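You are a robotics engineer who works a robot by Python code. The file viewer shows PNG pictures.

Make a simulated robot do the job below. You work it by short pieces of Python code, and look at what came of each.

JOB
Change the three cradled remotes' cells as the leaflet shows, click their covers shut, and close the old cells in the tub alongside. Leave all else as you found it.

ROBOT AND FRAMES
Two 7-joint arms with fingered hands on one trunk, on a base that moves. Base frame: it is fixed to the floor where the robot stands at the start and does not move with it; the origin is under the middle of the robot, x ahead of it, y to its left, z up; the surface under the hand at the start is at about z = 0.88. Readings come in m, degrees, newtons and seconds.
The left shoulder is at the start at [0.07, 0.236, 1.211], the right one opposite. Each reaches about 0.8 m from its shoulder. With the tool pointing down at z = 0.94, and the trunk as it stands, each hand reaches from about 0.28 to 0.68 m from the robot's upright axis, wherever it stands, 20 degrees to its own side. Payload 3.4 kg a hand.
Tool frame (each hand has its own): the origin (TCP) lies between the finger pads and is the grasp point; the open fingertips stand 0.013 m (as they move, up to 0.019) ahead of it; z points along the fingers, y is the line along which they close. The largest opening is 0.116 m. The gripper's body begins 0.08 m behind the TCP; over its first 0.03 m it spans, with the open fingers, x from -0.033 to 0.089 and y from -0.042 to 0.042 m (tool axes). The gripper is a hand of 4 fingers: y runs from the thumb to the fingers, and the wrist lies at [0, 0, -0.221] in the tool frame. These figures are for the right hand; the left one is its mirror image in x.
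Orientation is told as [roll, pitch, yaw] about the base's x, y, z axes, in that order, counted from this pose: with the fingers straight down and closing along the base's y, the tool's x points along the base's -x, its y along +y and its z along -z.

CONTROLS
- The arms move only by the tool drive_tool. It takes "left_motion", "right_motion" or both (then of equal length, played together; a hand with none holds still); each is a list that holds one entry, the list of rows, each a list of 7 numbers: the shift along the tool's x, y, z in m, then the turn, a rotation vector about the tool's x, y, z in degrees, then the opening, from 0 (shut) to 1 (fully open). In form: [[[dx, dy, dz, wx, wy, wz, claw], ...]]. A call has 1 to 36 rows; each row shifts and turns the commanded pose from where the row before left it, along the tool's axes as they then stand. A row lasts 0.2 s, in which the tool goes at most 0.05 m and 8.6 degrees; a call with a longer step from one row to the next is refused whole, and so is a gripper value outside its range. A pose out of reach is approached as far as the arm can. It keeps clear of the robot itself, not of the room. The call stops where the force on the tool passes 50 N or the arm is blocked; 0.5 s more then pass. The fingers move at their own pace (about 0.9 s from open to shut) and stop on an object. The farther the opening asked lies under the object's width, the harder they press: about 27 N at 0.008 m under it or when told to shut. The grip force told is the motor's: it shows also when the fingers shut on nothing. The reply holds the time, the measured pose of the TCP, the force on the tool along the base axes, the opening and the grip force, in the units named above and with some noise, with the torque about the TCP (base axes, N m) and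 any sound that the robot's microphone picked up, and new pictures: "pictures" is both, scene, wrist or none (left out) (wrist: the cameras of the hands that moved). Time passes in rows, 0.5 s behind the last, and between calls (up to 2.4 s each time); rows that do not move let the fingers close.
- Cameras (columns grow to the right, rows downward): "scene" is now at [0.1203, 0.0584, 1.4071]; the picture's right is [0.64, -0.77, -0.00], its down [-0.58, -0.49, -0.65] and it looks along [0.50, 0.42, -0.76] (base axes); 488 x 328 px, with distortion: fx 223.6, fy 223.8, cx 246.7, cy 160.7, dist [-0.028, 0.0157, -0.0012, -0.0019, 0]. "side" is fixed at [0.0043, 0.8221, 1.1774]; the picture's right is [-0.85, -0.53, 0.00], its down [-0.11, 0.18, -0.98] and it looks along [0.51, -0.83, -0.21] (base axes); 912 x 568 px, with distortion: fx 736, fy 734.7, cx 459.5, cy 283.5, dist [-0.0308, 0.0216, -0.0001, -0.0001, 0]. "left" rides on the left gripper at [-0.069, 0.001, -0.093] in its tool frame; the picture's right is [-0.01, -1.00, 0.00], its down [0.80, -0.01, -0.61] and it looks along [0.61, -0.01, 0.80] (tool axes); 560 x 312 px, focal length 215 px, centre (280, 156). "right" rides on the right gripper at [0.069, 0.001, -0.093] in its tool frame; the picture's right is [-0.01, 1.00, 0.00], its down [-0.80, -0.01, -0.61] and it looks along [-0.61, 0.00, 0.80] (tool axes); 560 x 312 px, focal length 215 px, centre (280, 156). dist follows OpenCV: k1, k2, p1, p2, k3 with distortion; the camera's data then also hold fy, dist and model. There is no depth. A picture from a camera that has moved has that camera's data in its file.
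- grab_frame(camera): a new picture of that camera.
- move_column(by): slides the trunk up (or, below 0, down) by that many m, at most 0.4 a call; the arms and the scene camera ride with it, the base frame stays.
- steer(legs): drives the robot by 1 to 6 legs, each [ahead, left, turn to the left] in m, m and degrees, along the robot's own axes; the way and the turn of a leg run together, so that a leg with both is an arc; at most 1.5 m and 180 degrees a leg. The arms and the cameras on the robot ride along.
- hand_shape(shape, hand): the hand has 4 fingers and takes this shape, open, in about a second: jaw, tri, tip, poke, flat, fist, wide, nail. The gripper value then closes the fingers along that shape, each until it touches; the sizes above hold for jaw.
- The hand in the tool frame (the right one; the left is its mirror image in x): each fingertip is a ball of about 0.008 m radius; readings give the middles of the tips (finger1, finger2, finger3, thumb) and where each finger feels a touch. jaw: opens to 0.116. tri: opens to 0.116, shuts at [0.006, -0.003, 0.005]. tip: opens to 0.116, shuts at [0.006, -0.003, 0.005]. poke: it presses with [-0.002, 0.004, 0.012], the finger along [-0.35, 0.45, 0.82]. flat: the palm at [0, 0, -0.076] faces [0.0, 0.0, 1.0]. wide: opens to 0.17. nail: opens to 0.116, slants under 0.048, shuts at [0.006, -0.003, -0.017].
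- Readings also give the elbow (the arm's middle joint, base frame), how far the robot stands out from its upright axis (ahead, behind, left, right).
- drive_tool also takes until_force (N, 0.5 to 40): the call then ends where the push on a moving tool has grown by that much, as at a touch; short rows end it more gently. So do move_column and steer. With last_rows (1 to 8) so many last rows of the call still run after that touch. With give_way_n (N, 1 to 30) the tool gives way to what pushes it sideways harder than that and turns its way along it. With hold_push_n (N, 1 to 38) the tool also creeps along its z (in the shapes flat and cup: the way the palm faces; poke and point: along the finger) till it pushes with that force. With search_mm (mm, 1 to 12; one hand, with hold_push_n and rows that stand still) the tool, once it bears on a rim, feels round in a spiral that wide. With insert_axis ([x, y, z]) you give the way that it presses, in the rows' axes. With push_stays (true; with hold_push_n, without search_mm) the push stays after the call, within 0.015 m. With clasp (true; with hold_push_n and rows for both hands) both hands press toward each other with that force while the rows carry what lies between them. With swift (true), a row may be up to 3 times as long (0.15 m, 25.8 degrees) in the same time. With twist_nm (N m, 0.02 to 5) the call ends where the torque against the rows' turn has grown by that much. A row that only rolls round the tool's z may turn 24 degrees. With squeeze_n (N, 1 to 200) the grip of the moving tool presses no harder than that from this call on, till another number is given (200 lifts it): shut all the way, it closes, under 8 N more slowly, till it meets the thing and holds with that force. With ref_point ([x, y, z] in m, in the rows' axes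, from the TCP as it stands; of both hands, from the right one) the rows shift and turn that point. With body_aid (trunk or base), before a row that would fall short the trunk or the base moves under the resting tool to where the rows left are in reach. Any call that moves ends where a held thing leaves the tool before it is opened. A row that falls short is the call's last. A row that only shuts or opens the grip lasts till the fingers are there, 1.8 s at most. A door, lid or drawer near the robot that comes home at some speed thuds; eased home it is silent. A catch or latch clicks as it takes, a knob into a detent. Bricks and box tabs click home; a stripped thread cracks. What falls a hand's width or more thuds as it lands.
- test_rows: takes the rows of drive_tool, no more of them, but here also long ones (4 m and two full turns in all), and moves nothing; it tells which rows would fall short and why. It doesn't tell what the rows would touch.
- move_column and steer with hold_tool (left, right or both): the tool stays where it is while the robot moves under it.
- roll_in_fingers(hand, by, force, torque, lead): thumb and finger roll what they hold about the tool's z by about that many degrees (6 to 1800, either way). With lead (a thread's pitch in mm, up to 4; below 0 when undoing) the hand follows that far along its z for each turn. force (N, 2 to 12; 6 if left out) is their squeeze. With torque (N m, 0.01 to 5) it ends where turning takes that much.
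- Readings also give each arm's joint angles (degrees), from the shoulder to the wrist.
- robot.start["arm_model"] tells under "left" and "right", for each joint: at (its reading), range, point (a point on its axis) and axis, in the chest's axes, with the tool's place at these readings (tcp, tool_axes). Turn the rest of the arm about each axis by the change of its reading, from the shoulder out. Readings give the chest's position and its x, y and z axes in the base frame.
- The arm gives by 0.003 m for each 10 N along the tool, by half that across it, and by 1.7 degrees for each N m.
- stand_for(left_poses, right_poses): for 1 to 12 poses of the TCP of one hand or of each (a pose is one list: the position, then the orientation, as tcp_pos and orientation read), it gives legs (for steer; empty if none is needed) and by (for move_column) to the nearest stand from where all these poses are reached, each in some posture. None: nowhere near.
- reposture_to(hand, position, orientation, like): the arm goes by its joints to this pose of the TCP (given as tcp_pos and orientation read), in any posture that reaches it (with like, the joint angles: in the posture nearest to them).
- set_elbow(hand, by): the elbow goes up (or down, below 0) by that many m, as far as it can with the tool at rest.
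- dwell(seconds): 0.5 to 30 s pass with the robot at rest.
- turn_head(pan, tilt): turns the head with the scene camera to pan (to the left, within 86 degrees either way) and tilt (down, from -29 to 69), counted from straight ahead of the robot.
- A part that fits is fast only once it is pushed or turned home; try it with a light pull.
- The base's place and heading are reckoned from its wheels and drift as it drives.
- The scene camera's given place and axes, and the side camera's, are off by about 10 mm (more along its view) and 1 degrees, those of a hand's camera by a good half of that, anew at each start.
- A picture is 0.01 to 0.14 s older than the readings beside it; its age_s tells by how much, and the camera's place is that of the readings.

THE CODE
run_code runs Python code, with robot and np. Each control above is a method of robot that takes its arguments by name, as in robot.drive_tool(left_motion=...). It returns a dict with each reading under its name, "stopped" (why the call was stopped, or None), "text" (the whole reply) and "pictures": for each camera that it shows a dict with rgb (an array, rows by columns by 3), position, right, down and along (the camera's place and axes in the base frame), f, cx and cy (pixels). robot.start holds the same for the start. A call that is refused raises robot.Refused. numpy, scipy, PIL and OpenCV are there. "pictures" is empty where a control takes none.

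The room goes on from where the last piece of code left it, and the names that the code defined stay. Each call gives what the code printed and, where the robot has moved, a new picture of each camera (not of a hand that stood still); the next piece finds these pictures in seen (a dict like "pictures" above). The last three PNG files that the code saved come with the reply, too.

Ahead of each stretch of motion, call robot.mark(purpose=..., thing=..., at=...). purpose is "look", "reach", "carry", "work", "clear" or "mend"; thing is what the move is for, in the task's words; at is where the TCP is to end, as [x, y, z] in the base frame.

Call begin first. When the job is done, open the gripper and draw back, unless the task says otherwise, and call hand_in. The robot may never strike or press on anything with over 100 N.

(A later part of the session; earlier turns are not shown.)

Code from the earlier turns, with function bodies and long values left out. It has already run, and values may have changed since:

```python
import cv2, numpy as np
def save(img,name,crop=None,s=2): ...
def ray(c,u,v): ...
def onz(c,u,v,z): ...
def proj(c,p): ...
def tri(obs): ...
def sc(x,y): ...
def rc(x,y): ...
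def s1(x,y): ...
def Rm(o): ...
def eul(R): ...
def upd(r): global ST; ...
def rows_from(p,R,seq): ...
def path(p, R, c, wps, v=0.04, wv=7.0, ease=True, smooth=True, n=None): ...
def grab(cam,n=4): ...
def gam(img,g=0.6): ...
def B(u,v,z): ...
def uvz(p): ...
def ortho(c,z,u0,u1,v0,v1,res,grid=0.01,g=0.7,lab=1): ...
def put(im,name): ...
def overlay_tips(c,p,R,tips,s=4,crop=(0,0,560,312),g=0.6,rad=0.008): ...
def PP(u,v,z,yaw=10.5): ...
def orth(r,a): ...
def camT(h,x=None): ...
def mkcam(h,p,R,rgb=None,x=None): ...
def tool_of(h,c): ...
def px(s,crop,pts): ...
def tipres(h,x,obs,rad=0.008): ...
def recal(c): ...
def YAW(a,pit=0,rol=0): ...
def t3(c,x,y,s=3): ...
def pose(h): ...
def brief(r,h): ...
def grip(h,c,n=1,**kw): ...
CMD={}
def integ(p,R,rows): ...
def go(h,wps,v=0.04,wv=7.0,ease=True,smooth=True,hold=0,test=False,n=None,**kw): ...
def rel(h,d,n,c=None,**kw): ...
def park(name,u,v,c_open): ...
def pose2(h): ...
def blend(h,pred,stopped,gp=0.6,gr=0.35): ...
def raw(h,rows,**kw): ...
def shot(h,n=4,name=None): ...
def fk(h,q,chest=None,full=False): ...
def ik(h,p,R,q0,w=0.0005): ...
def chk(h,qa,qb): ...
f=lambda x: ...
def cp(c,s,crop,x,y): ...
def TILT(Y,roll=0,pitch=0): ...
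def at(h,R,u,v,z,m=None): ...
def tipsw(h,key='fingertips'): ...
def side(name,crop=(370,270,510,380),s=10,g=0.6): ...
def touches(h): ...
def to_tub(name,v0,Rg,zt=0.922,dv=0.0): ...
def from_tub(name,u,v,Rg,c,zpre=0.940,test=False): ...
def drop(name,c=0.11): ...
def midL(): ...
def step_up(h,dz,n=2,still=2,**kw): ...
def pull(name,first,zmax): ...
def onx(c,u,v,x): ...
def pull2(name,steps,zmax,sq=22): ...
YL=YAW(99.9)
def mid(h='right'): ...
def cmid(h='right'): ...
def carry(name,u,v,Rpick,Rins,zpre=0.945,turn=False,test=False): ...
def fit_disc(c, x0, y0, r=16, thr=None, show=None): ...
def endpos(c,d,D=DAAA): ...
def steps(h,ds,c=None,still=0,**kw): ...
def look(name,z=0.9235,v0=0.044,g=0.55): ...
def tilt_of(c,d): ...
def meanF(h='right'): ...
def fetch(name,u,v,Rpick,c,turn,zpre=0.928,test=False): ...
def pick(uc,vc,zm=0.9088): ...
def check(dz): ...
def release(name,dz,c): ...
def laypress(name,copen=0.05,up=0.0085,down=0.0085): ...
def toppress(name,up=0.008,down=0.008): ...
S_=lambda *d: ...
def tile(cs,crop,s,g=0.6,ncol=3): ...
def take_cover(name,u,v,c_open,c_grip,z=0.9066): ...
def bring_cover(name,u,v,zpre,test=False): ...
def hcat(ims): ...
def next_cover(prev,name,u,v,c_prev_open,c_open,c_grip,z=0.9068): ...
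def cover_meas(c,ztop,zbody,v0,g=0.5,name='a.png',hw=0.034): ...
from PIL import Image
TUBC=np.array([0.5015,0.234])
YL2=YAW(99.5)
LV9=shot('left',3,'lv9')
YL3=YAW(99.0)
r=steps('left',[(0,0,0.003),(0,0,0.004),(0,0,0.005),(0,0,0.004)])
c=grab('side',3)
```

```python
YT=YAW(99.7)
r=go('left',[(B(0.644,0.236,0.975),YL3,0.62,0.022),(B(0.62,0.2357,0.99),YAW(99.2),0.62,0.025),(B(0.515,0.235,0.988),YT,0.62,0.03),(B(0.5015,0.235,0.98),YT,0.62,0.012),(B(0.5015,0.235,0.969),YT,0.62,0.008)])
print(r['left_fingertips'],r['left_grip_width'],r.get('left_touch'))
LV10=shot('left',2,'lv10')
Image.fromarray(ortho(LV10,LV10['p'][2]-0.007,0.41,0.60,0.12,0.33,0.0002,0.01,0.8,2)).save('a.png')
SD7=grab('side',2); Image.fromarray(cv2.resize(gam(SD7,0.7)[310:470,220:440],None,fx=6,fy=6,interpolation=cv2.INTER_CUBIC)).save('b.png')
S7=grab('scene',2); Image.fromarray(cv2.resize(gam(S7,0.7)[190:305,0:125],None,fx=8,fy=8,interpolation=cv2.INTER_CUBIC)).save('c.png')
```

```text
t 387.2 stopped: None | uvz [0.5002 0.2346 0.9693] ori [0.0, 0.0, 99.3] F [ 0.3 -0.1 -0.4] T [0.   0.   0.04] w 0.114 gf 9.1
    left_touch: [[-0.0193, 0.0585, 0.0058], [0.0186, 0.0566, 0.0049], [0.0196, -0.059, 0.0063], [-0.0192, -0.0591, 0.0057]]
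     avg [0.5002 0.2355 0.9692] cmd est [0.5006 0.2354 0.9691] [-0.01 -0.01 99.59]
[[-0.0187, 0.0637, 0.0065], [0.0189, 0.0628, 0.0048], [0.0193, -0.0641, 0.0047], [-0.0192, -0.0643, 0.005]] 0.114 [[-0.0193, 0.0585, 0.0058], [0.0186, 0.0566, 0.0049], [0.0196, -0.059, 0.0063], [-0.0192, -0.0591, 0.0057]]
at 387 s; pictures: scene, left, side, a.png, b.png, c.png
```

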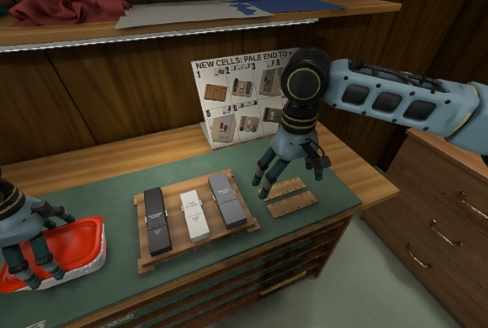

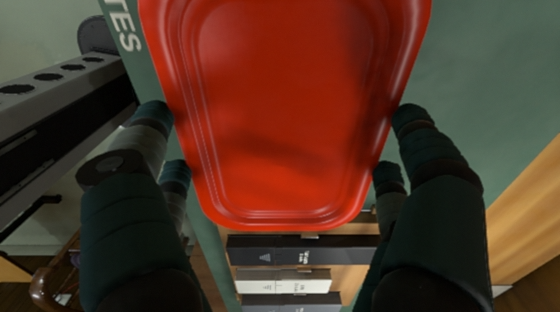

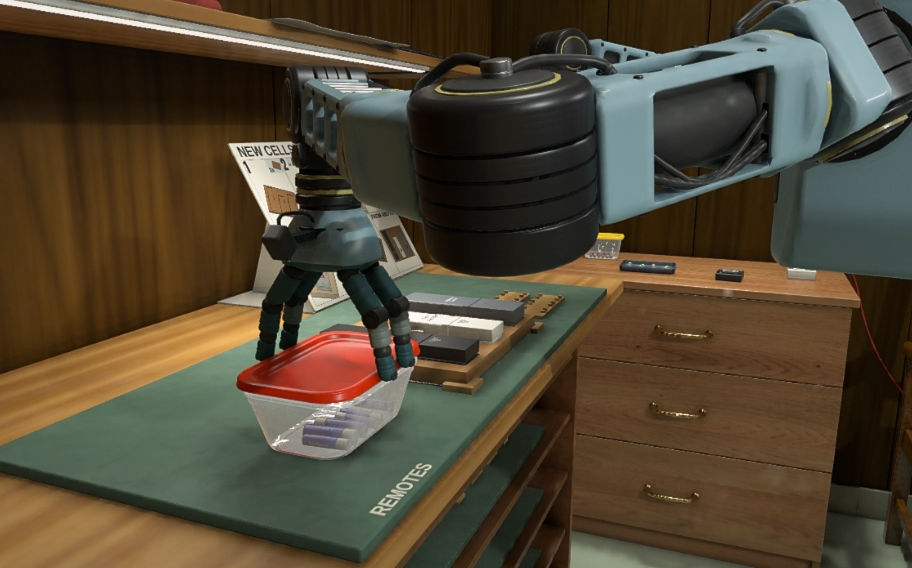

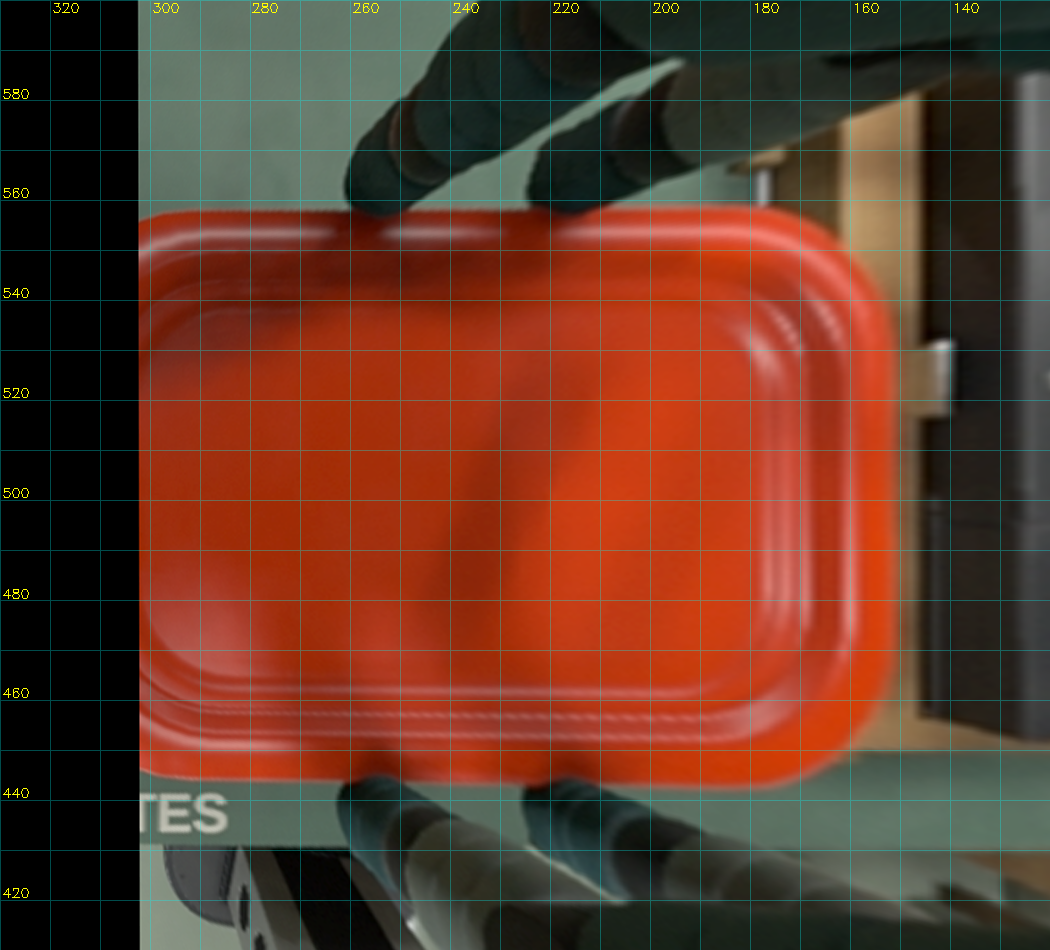

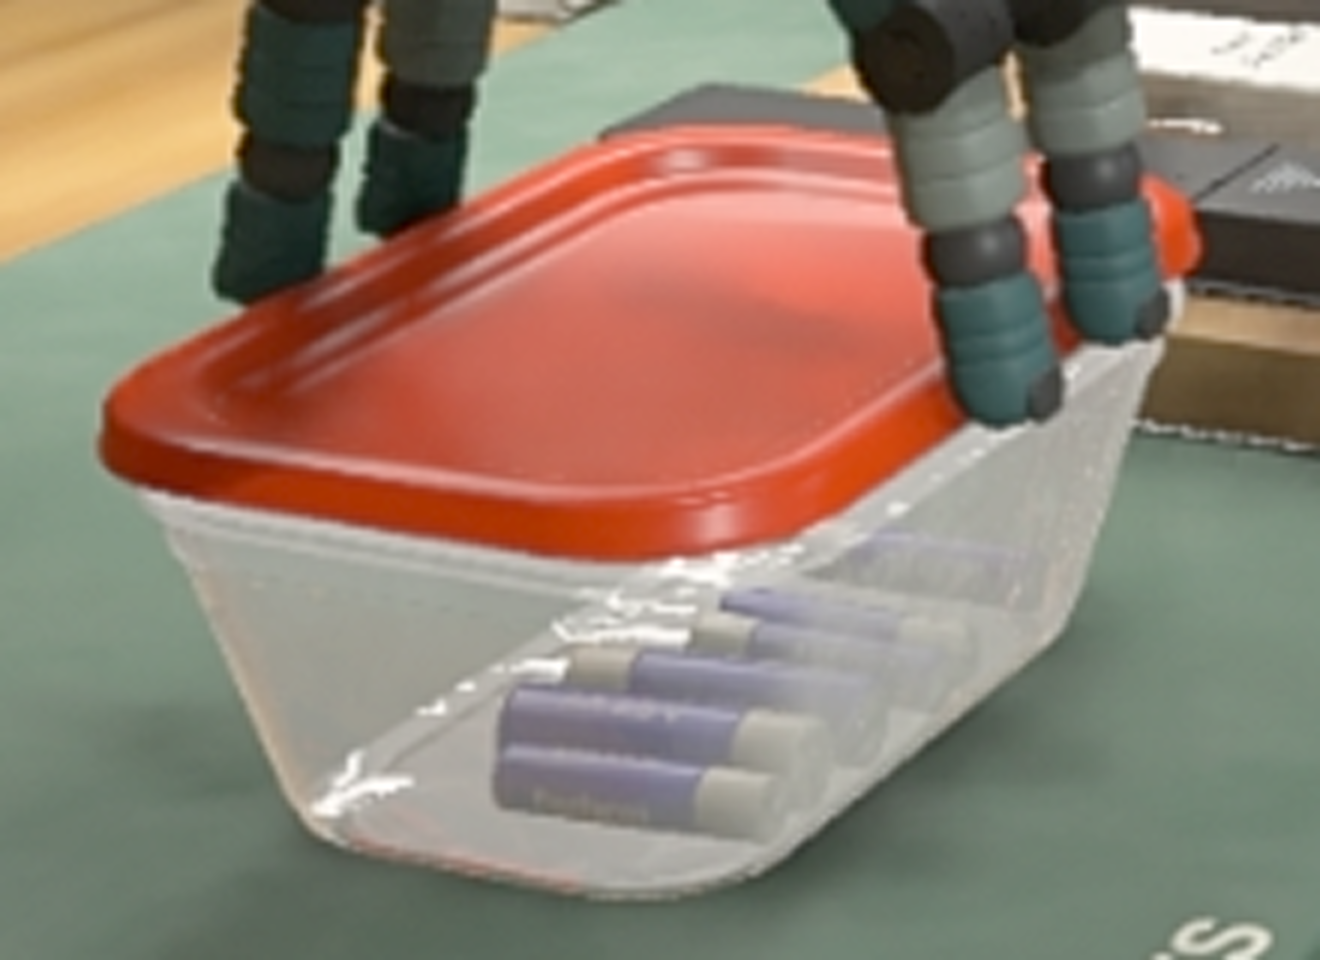

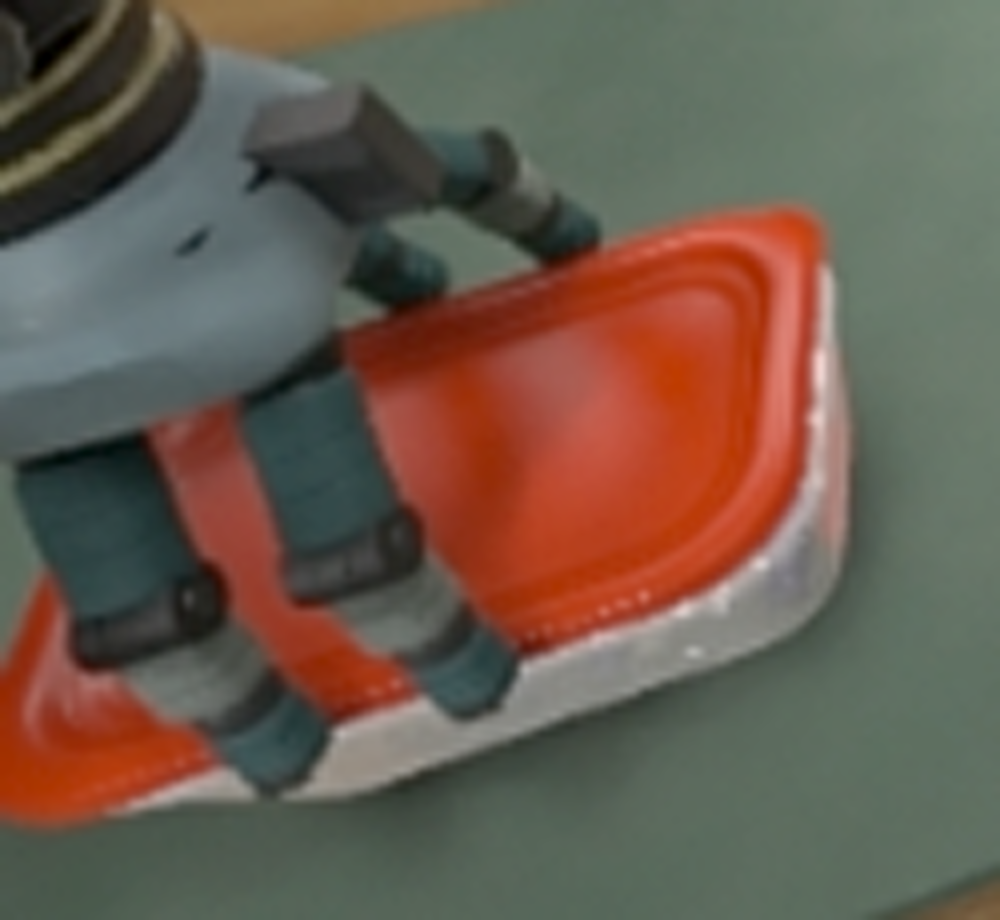

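```python
r=steps('left',[(0.0006,-0.0016,-0.001)]+[(0,0,-0.0018)]*10,until_force=3)
print(r['left_fingertips'],r['left_grip_width'],r.get('left_touch'))
LV11=shot('left',2,'lv11')
Image.fromarray(ortho(LV11,LV11['p'][2]-0.007,0.41,0.60,0.12,0.33,0.0002,0.01,0.8,2)).save('a.png')
SD8=grab('side',2); Image.fromarray(cv2.resize(gam(SD8,0.7)[310:470,220:440],None,fx=6,fy=6,interpolation=cv2.INTER_CUBIC)).save('b.png')
S8=grab('scene',2); Image.fromarray(cv2.resize(gam(S8,0.7)[190:305,0:125],None,fx=8,fy=8,interpolation=cv2.INTER_CUBIC)).save('c.png')
```

```text
t 388.7 stopped: stopped in row 5 (left hand): the force on the tool changed by as much as was asked; the commanded pose now lies on the row's line, as far along as the tool got | uvz [0.5015 0.233  0.9649] ori [0.1, 0.0, 99.3] F [ 0.9 -0.4 -0.4] T [-0.01  0.03  0.  ] w 0.0976 gf 8.8
    left_touch: [-, -, [0.0185, -0.0376, 0.0088], -]
    stopped in row 5 (left hand): the force on the tool changed by as much as was asked; the commanded pose now lies on the row's line, as far along as the tool got
     avg [0.502  0.2335 0.9656] cmd est [0.502  0.2335 0.9656] [ 0.01 -0.01 99.52]
[[-0.0194, 0.0447, 0.009], [0.0189, 0.0393, 0.0067], [0.0195, -0.0439, 0.0082], [-0.0191, -0.0509, 0.0079]] 0.0976 [None, None, [0.0185, -0.0376, 0.0088], None]
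at 389 s; pictures: scene, left, side, a.png, b.png, c.png
```

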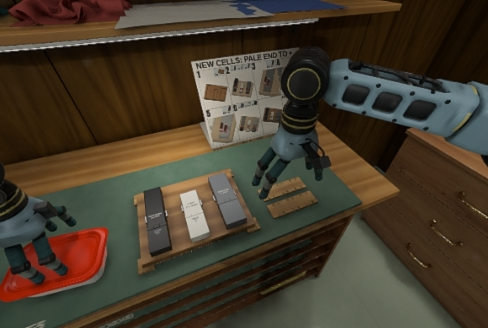

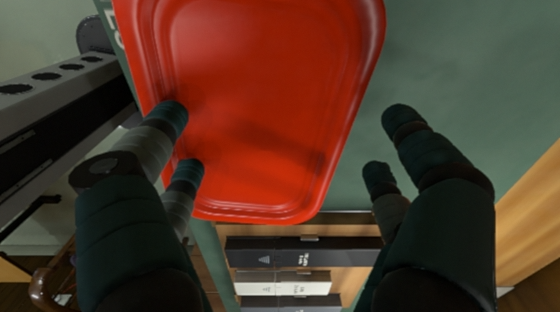

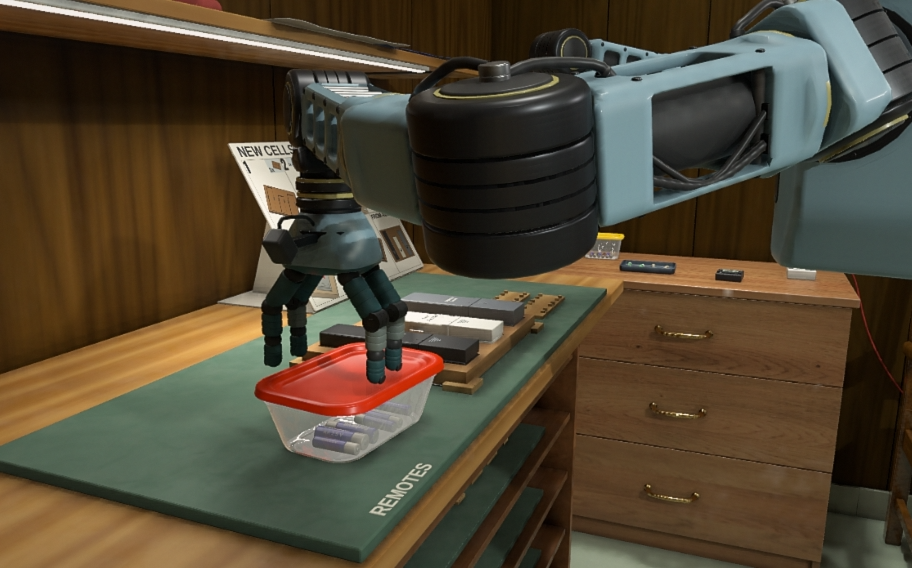

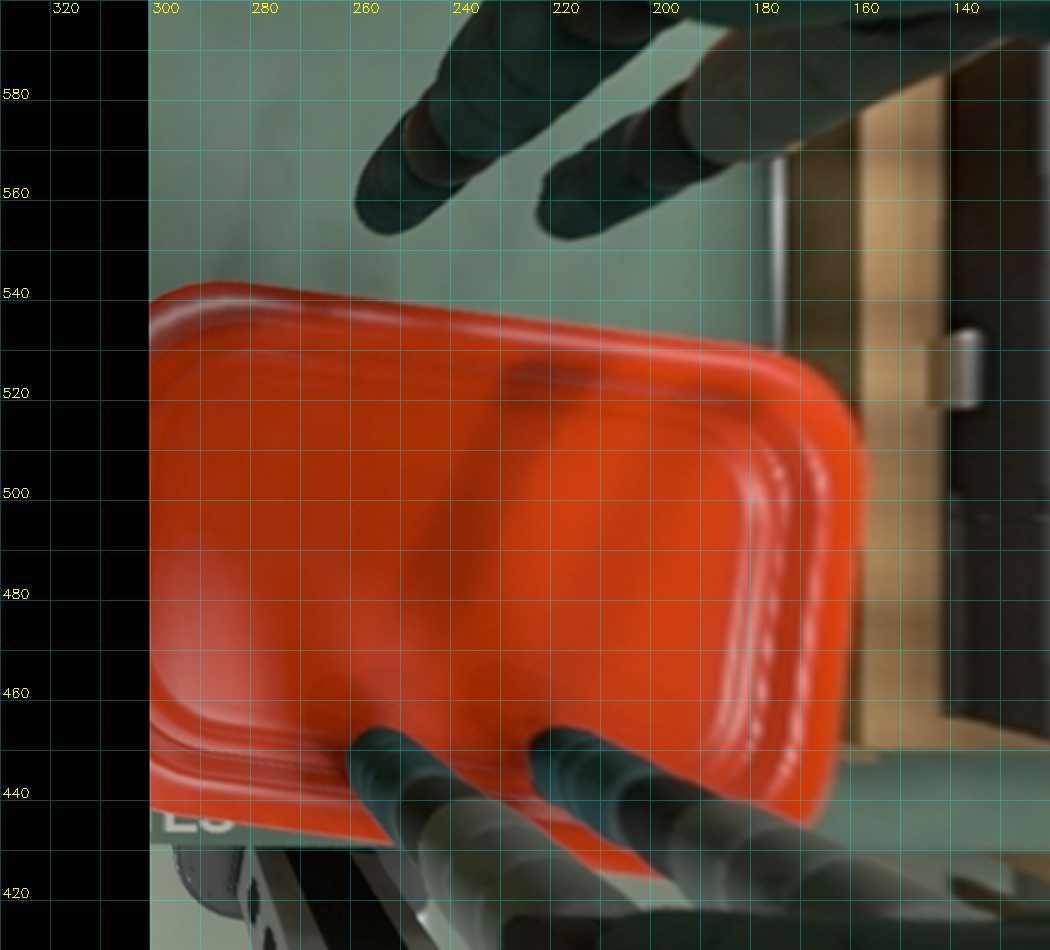

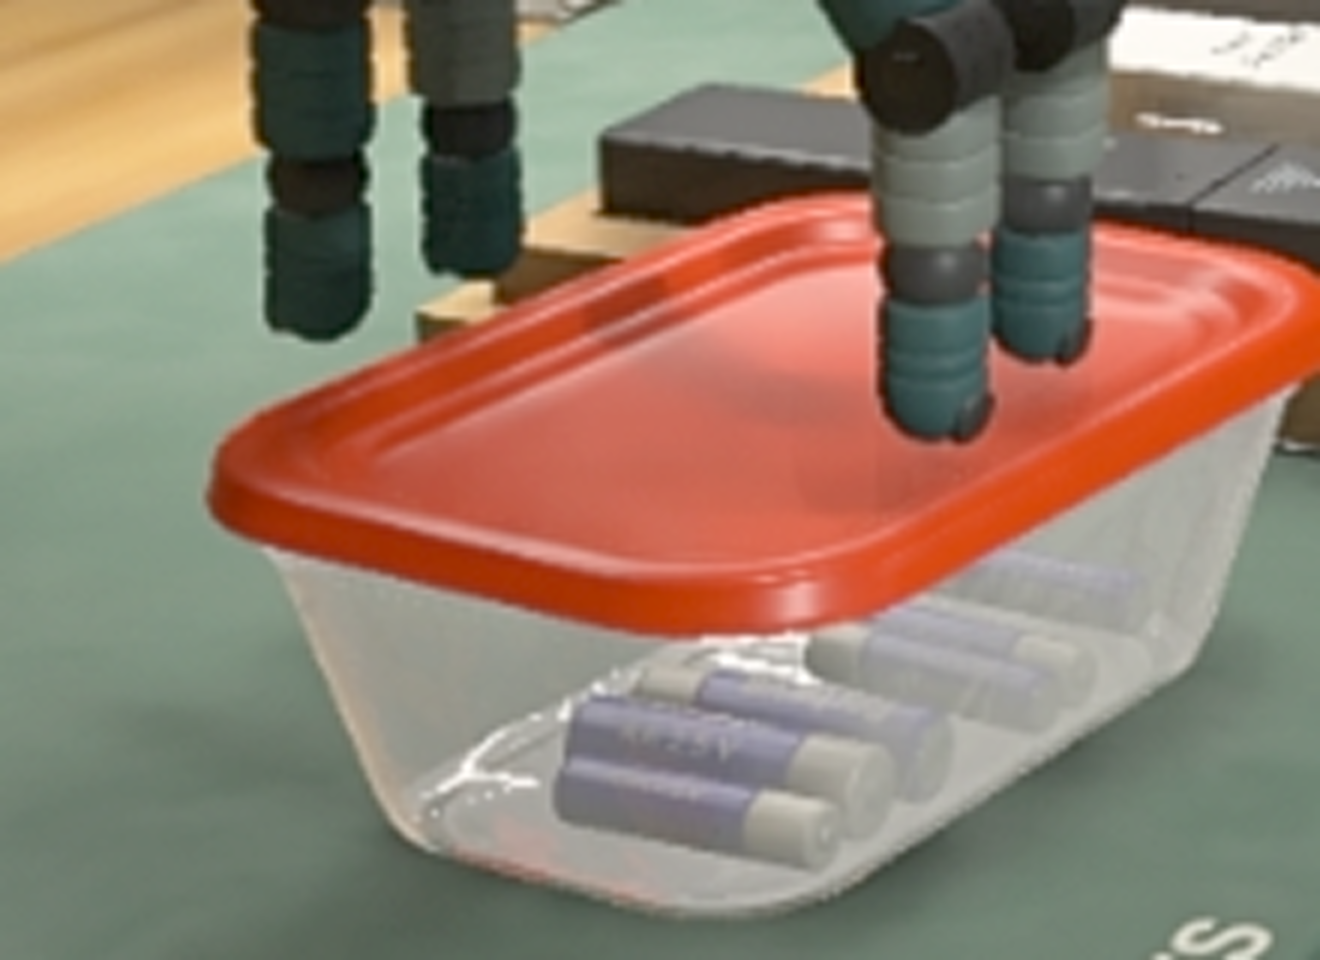

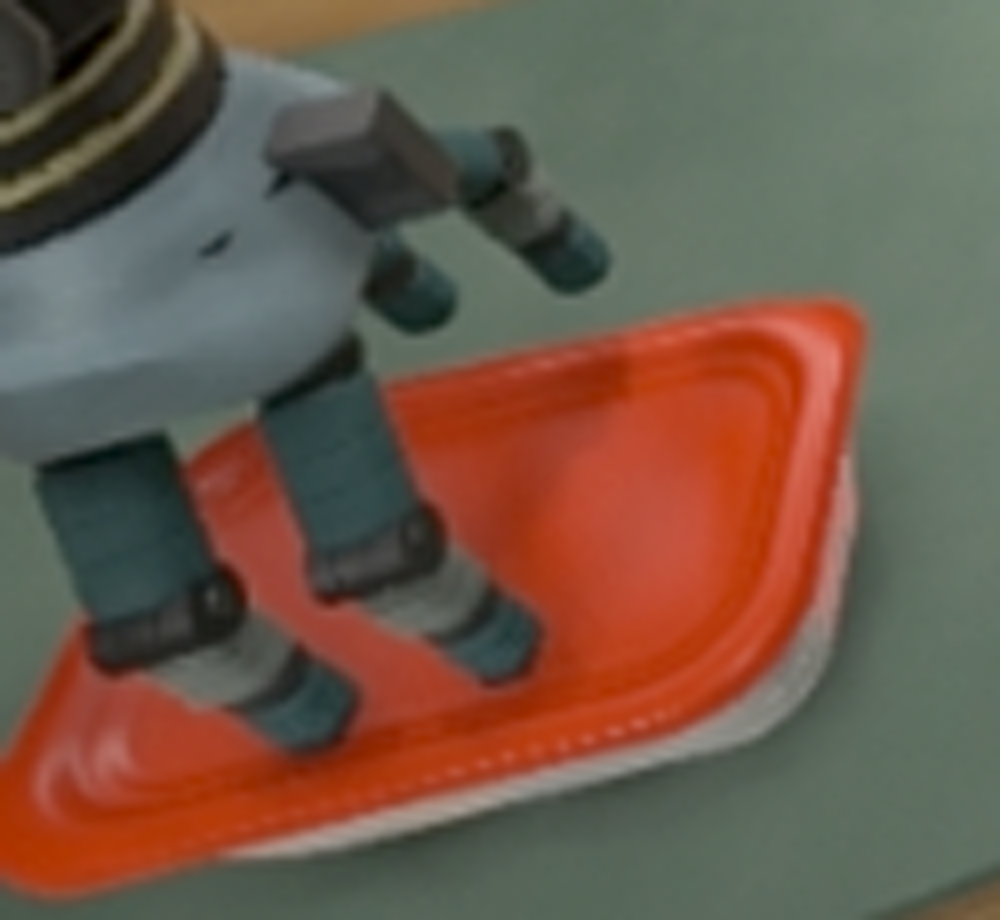

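```python
print([l for l in r['text'].split('\n') if 'heard' in l])
LV12=shot('left',4,'lv12')
Image.fromarray(ortho(LV12,0.952,0.39,0.58,0.12,0.33,0.0002,0.01,0.8,2)).save('a.png')
SD9=grab('side',4)
a=cv2.resize(gam(SD9,0.7)[320:475,230:460],None,fx=6,fy=6,interpolation=cv2.INTER_CUBIC)
Image.fromarray(a).save('b.png')
S9=grab('scene',4)
a=ortho(S9,0.952,0.39,0.58,0.12,0.36,0.0003,0.01,0.8,2)
b=ortho(SD9,0.952,0.39,0.58,0.12,0.36,0.0003,0.01,0.8,2)
Image.fromarray(np.hstack([a,b])).save('c.png')
```

```text
[]
at 389 s; pictures: a.png, b.png, c.png
```

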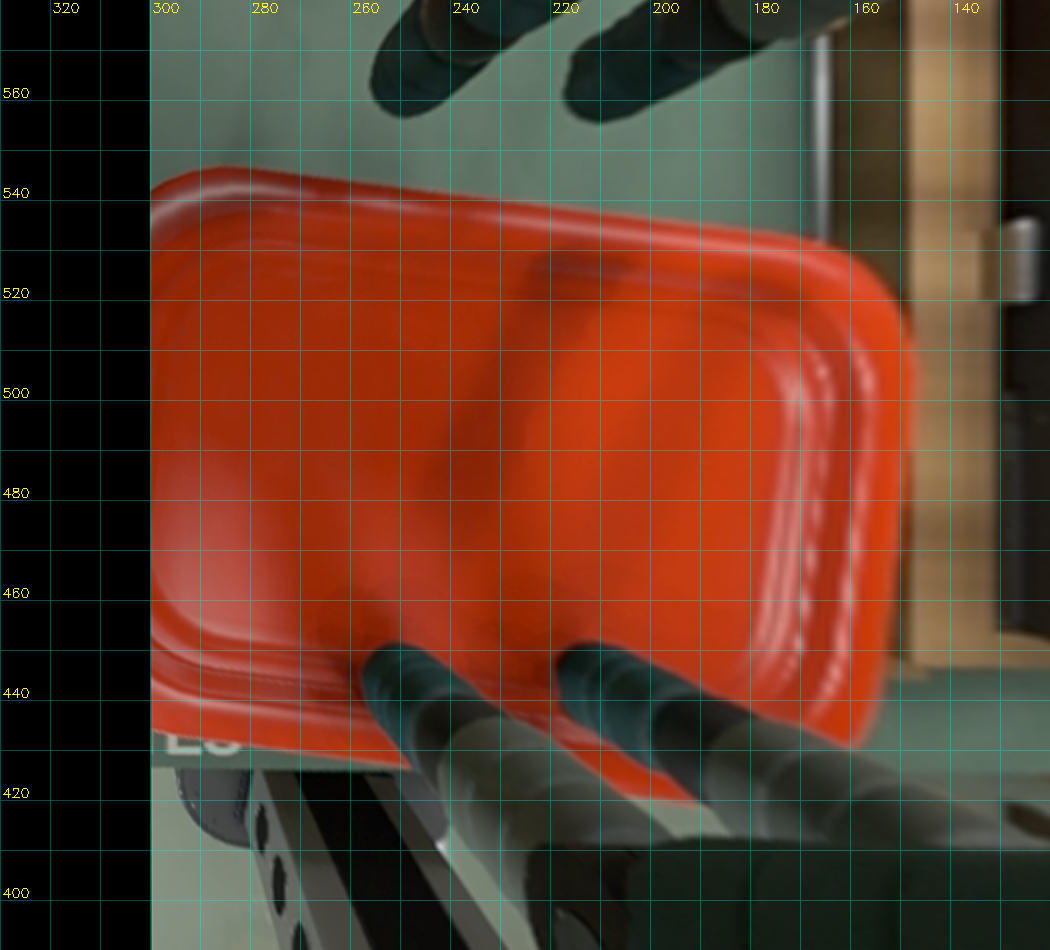

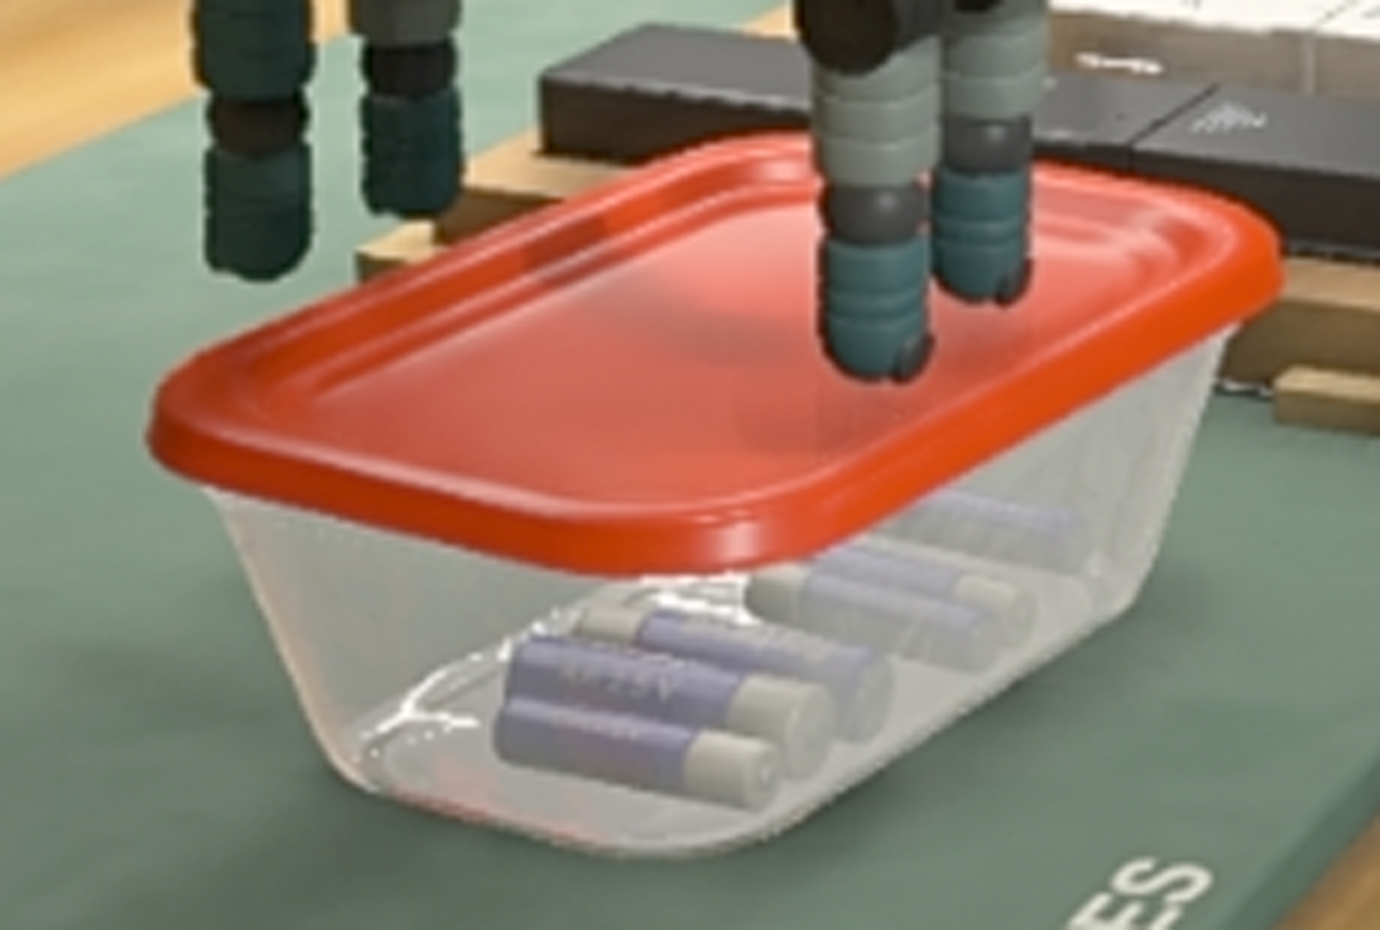

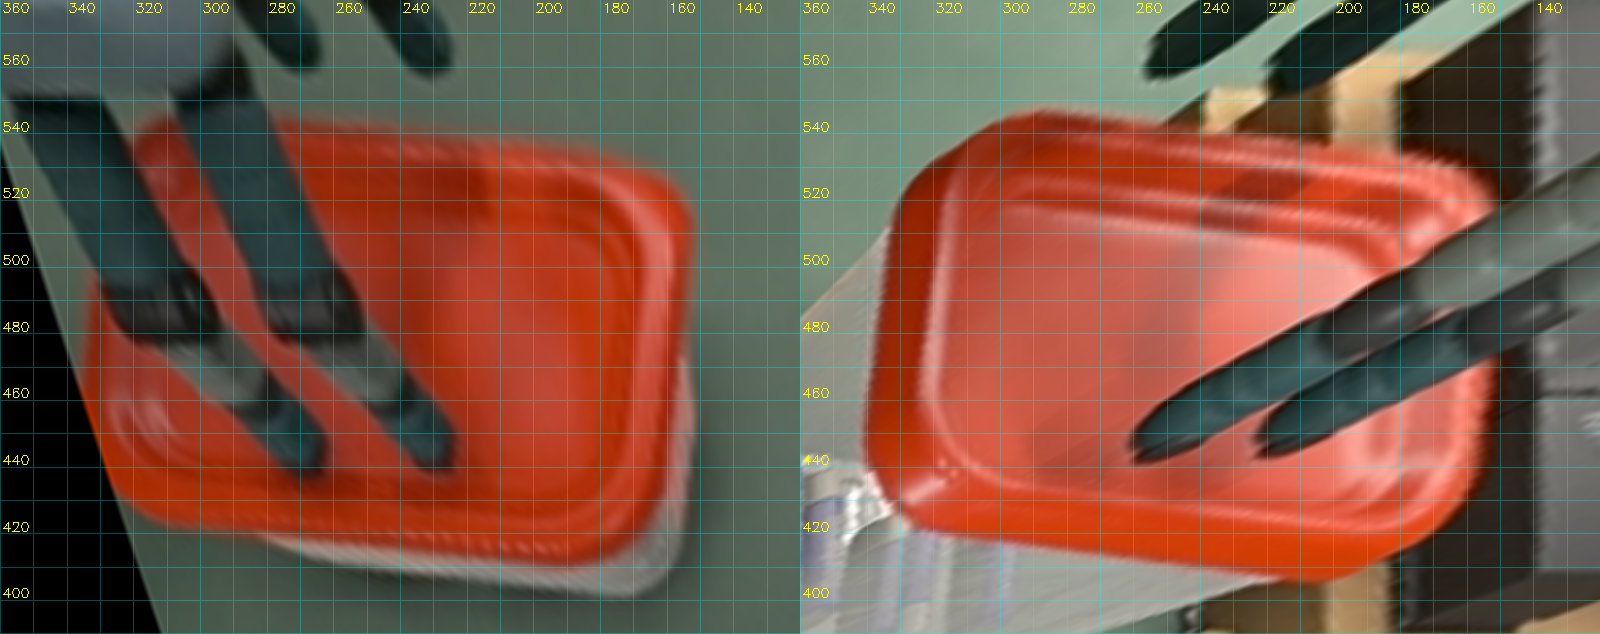

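```python
LC=np.array([0.4827,0.2335]); YP=YAW(92.6)
robot.mark(purpose="work", thing="press the red lid home on the tub", at=[float(x) for x in B(*LC,0.962)])
p,R=CMD['left']
r=go('left',[(B(0.502,0.2335,0.982),R,0.62,0.009),(B(0.487,0.2335,0.986),YAW(94),0.34,0.008),(B(*LC,0.978),YP,0.25,0.006)],ease=False,hold=1,squeeze_n=200)
print(r['left_fingertips'],r['left_grip_width'],r.get('left_touch')); print(tipsw('left'))
r=steps('left',[(0,0,-0.002)]*9,until_force=4)
print(r['left_fingertips'],r['left_grip_width'],r.get('left_touch')); print(tipsw('left'))
LV13=shot('left',3,'lv13')
Image.fromarray(ortho(LV13,0.950,0.39,0.58,0.12,0.33,0.0002,0.01,0.8,2)).save('a.png')
SD10=grab('side',4)
Image.fromarray(cv2.resize(gam(SD10,0.7)[320:475,230:460],None,fx=6,fy=6,interpolation=cv2.INTER_CUBIC)).save('b.png')
```

```text
t 391.1 stopped: None | uvz [0.4819 0.234  0.9774] ori [0.0, 0.1, 92.8] F [ 0.7 -0.6 -0.2] T [-0.01  0.02  0.01] w 0.041 gf 0.1
     avg [0.4815 0.2345 0.9776] cmd est [0.4822 0.2339 0.9778] [-0.03  0.01 92.67]
[[-0.0185, 0.0285, 0.0039], [0.0187, 0.0287, 0.0046], [0.0191, -0.0269, 0.0034], [-0.0198, -0.0279, 0.0038]] 0.041 None
[[0.4555 0.2564 0.9737]
 [0.4507 0.2195 0.973 ]
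 [0.5058 0.2122 0.9743]
 [0.5116 0.2507 0.9739]]
t 393.3 stopped: None | uvz [0.4824 0.2335 0.9616] ori [0.0, 0.1, 92.8] F [ 1.3 -0.1  1.8] T [ 0.05  0.03 -0.03] w 0.0433 gf 0.2
    left_touch: [[-0.0189, 0.0322, 0.0127], [0.0182, 0.0325, 0.0138], -, -]
     avg [0.4829 0.2337 0.9613] cmd est [0.4825 0.2338 0.9604] [-0.05  0.02 92.71]
[[-0.0188, 0.0296, 0.004], [0.019, 0.0283, 0.005], [0.0197, -0.0291, 0.0037], [-0.0192, -0.0289, 0.0042]] 0.0433 [[-0.0189, 0.0322, 0.0127], [0.0182, 0.0325, 0.0138], None, None]
[[0.4558 0.256  0.9573]
 [0.4524 0.2183 0.9563]
 [0.5093 0.2105 0.9577]
 [0.5139 0.2491 0.9572]]
at 393 s; pictures: scene, left, side, a.png, b.png
```

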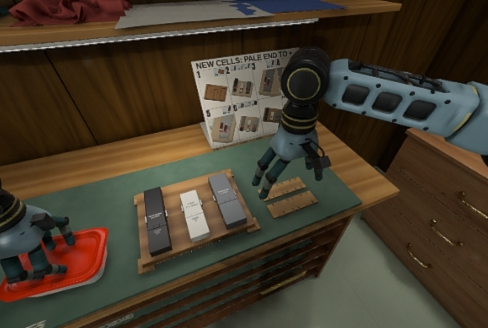

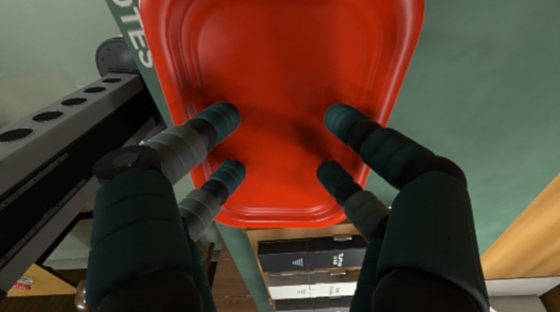

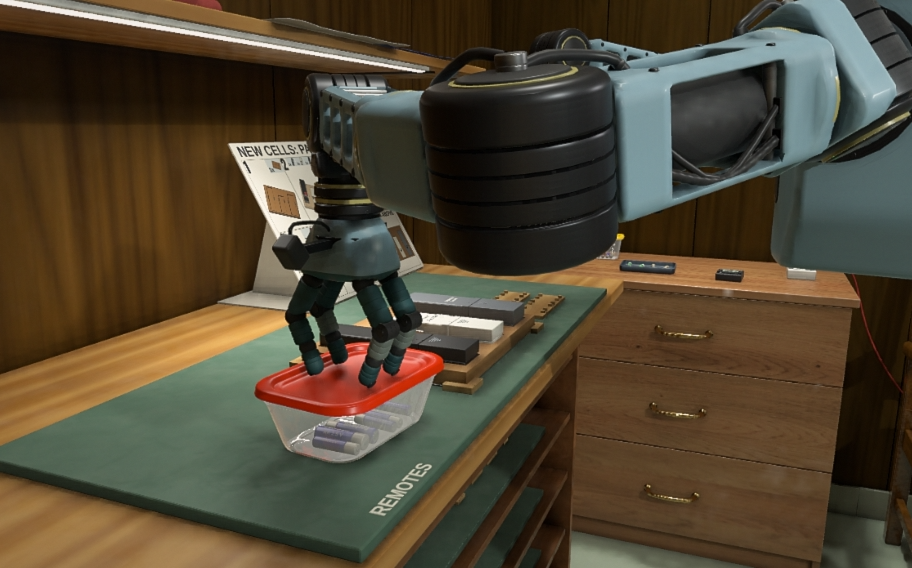

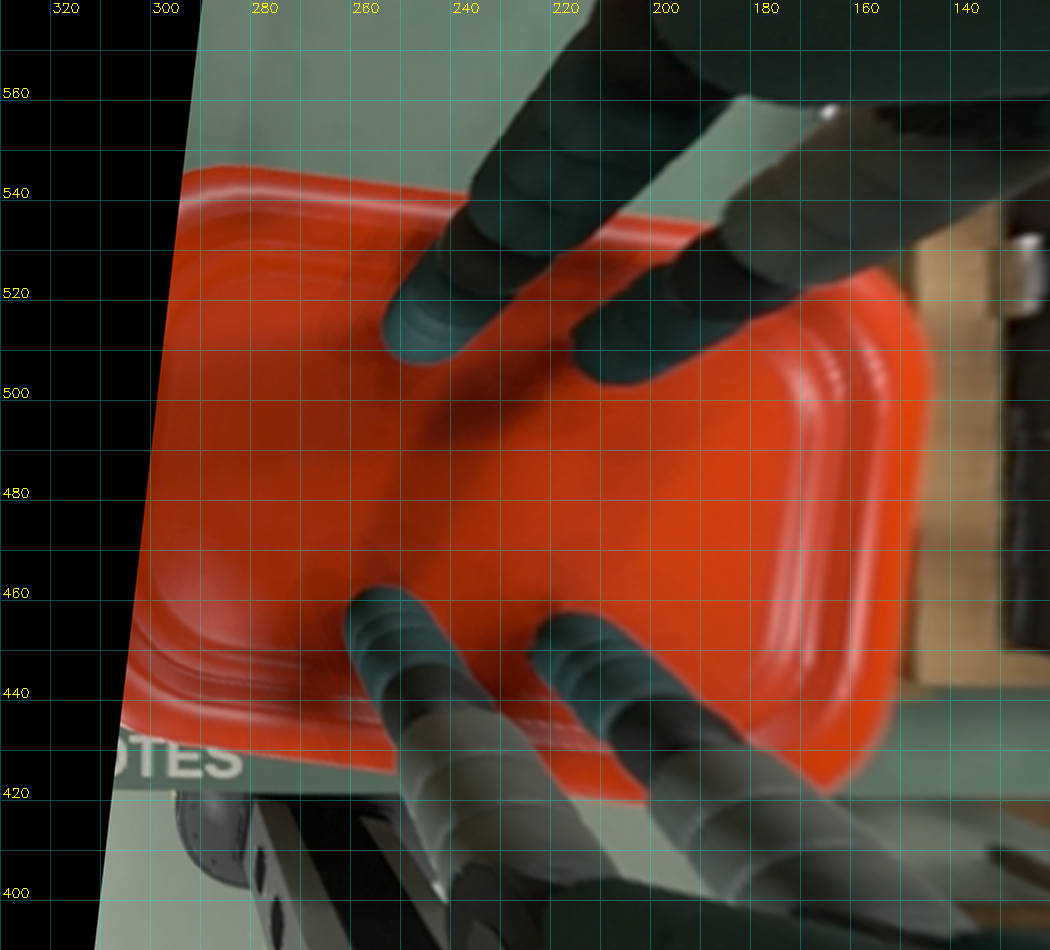

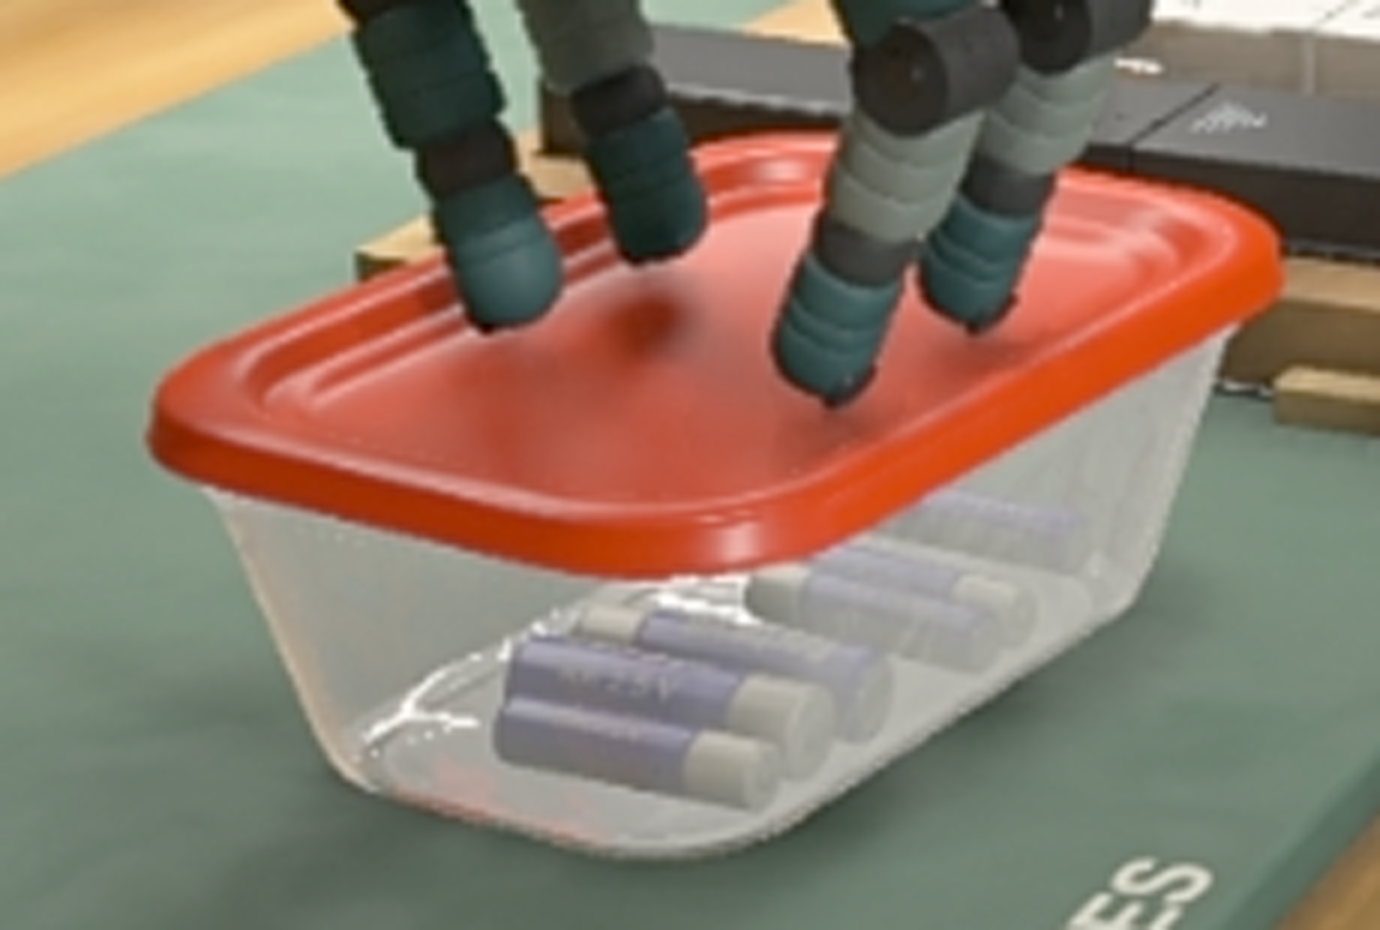

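```python
r=steps('left',[(0,0,-0.0015)]*7,still=3)
print(r['left_fingertips'],r['left_grip_width'],r.get('left_touch'),meanF('left')); print(tipsw('left'))
SD11=grab('side',4)
Image.fromarray(cv2.resize(gam(SD11,0.7)[320:475,230:460],None,fx=6,fy=6,interpolation=cv2.INTER_CUBIC)).save('b.png')
```

```text
t 395.4 stopped: None | uvz [0.4814 0.2328 0.9615] ori [-0.2, -0.1, 92.9] F [ 1.   3.2 25.8] T [ 0.13  0.02 -0.03] w 0.0422 gf 0.2
    left_touch: [[-0.0176, 0.0304, 0.0134], [0.0205, 0.0306, 0.0137], [0.019, -0.0317, 0.013], [-0.0188, -0.0327, 0.0134]]
    heard: snap
     avg [0.4819 0.2331 0.96  ] cmd est [0.4819 0.2331 0.96  ] [-0.05  0.02 92.71]
[[-0.0186, 0.0297, 0.0053], [0.0183, 0.0279, 0.005], [0.0198, -0.029, 0.0053], [-0.0188, -0.0295, 0.0043]] 0.0422 [[-0.0176, 0.0304, 0.0134], [0.0205, 0.0306, 0.0137], [0.019, -0.0317, 0.013], [-0.0188, -0.0327, 0.0134]] [ 0.14  3.38 25.47]
[[0.4547 0.2552 0.9546]
 [0.452  0.2184 0.9549]
 [0.5083 0.2099 0.9548]
 [0.5135 0.2482 0.9559]]
at 395 s; pictures: scene, side, b.png
```

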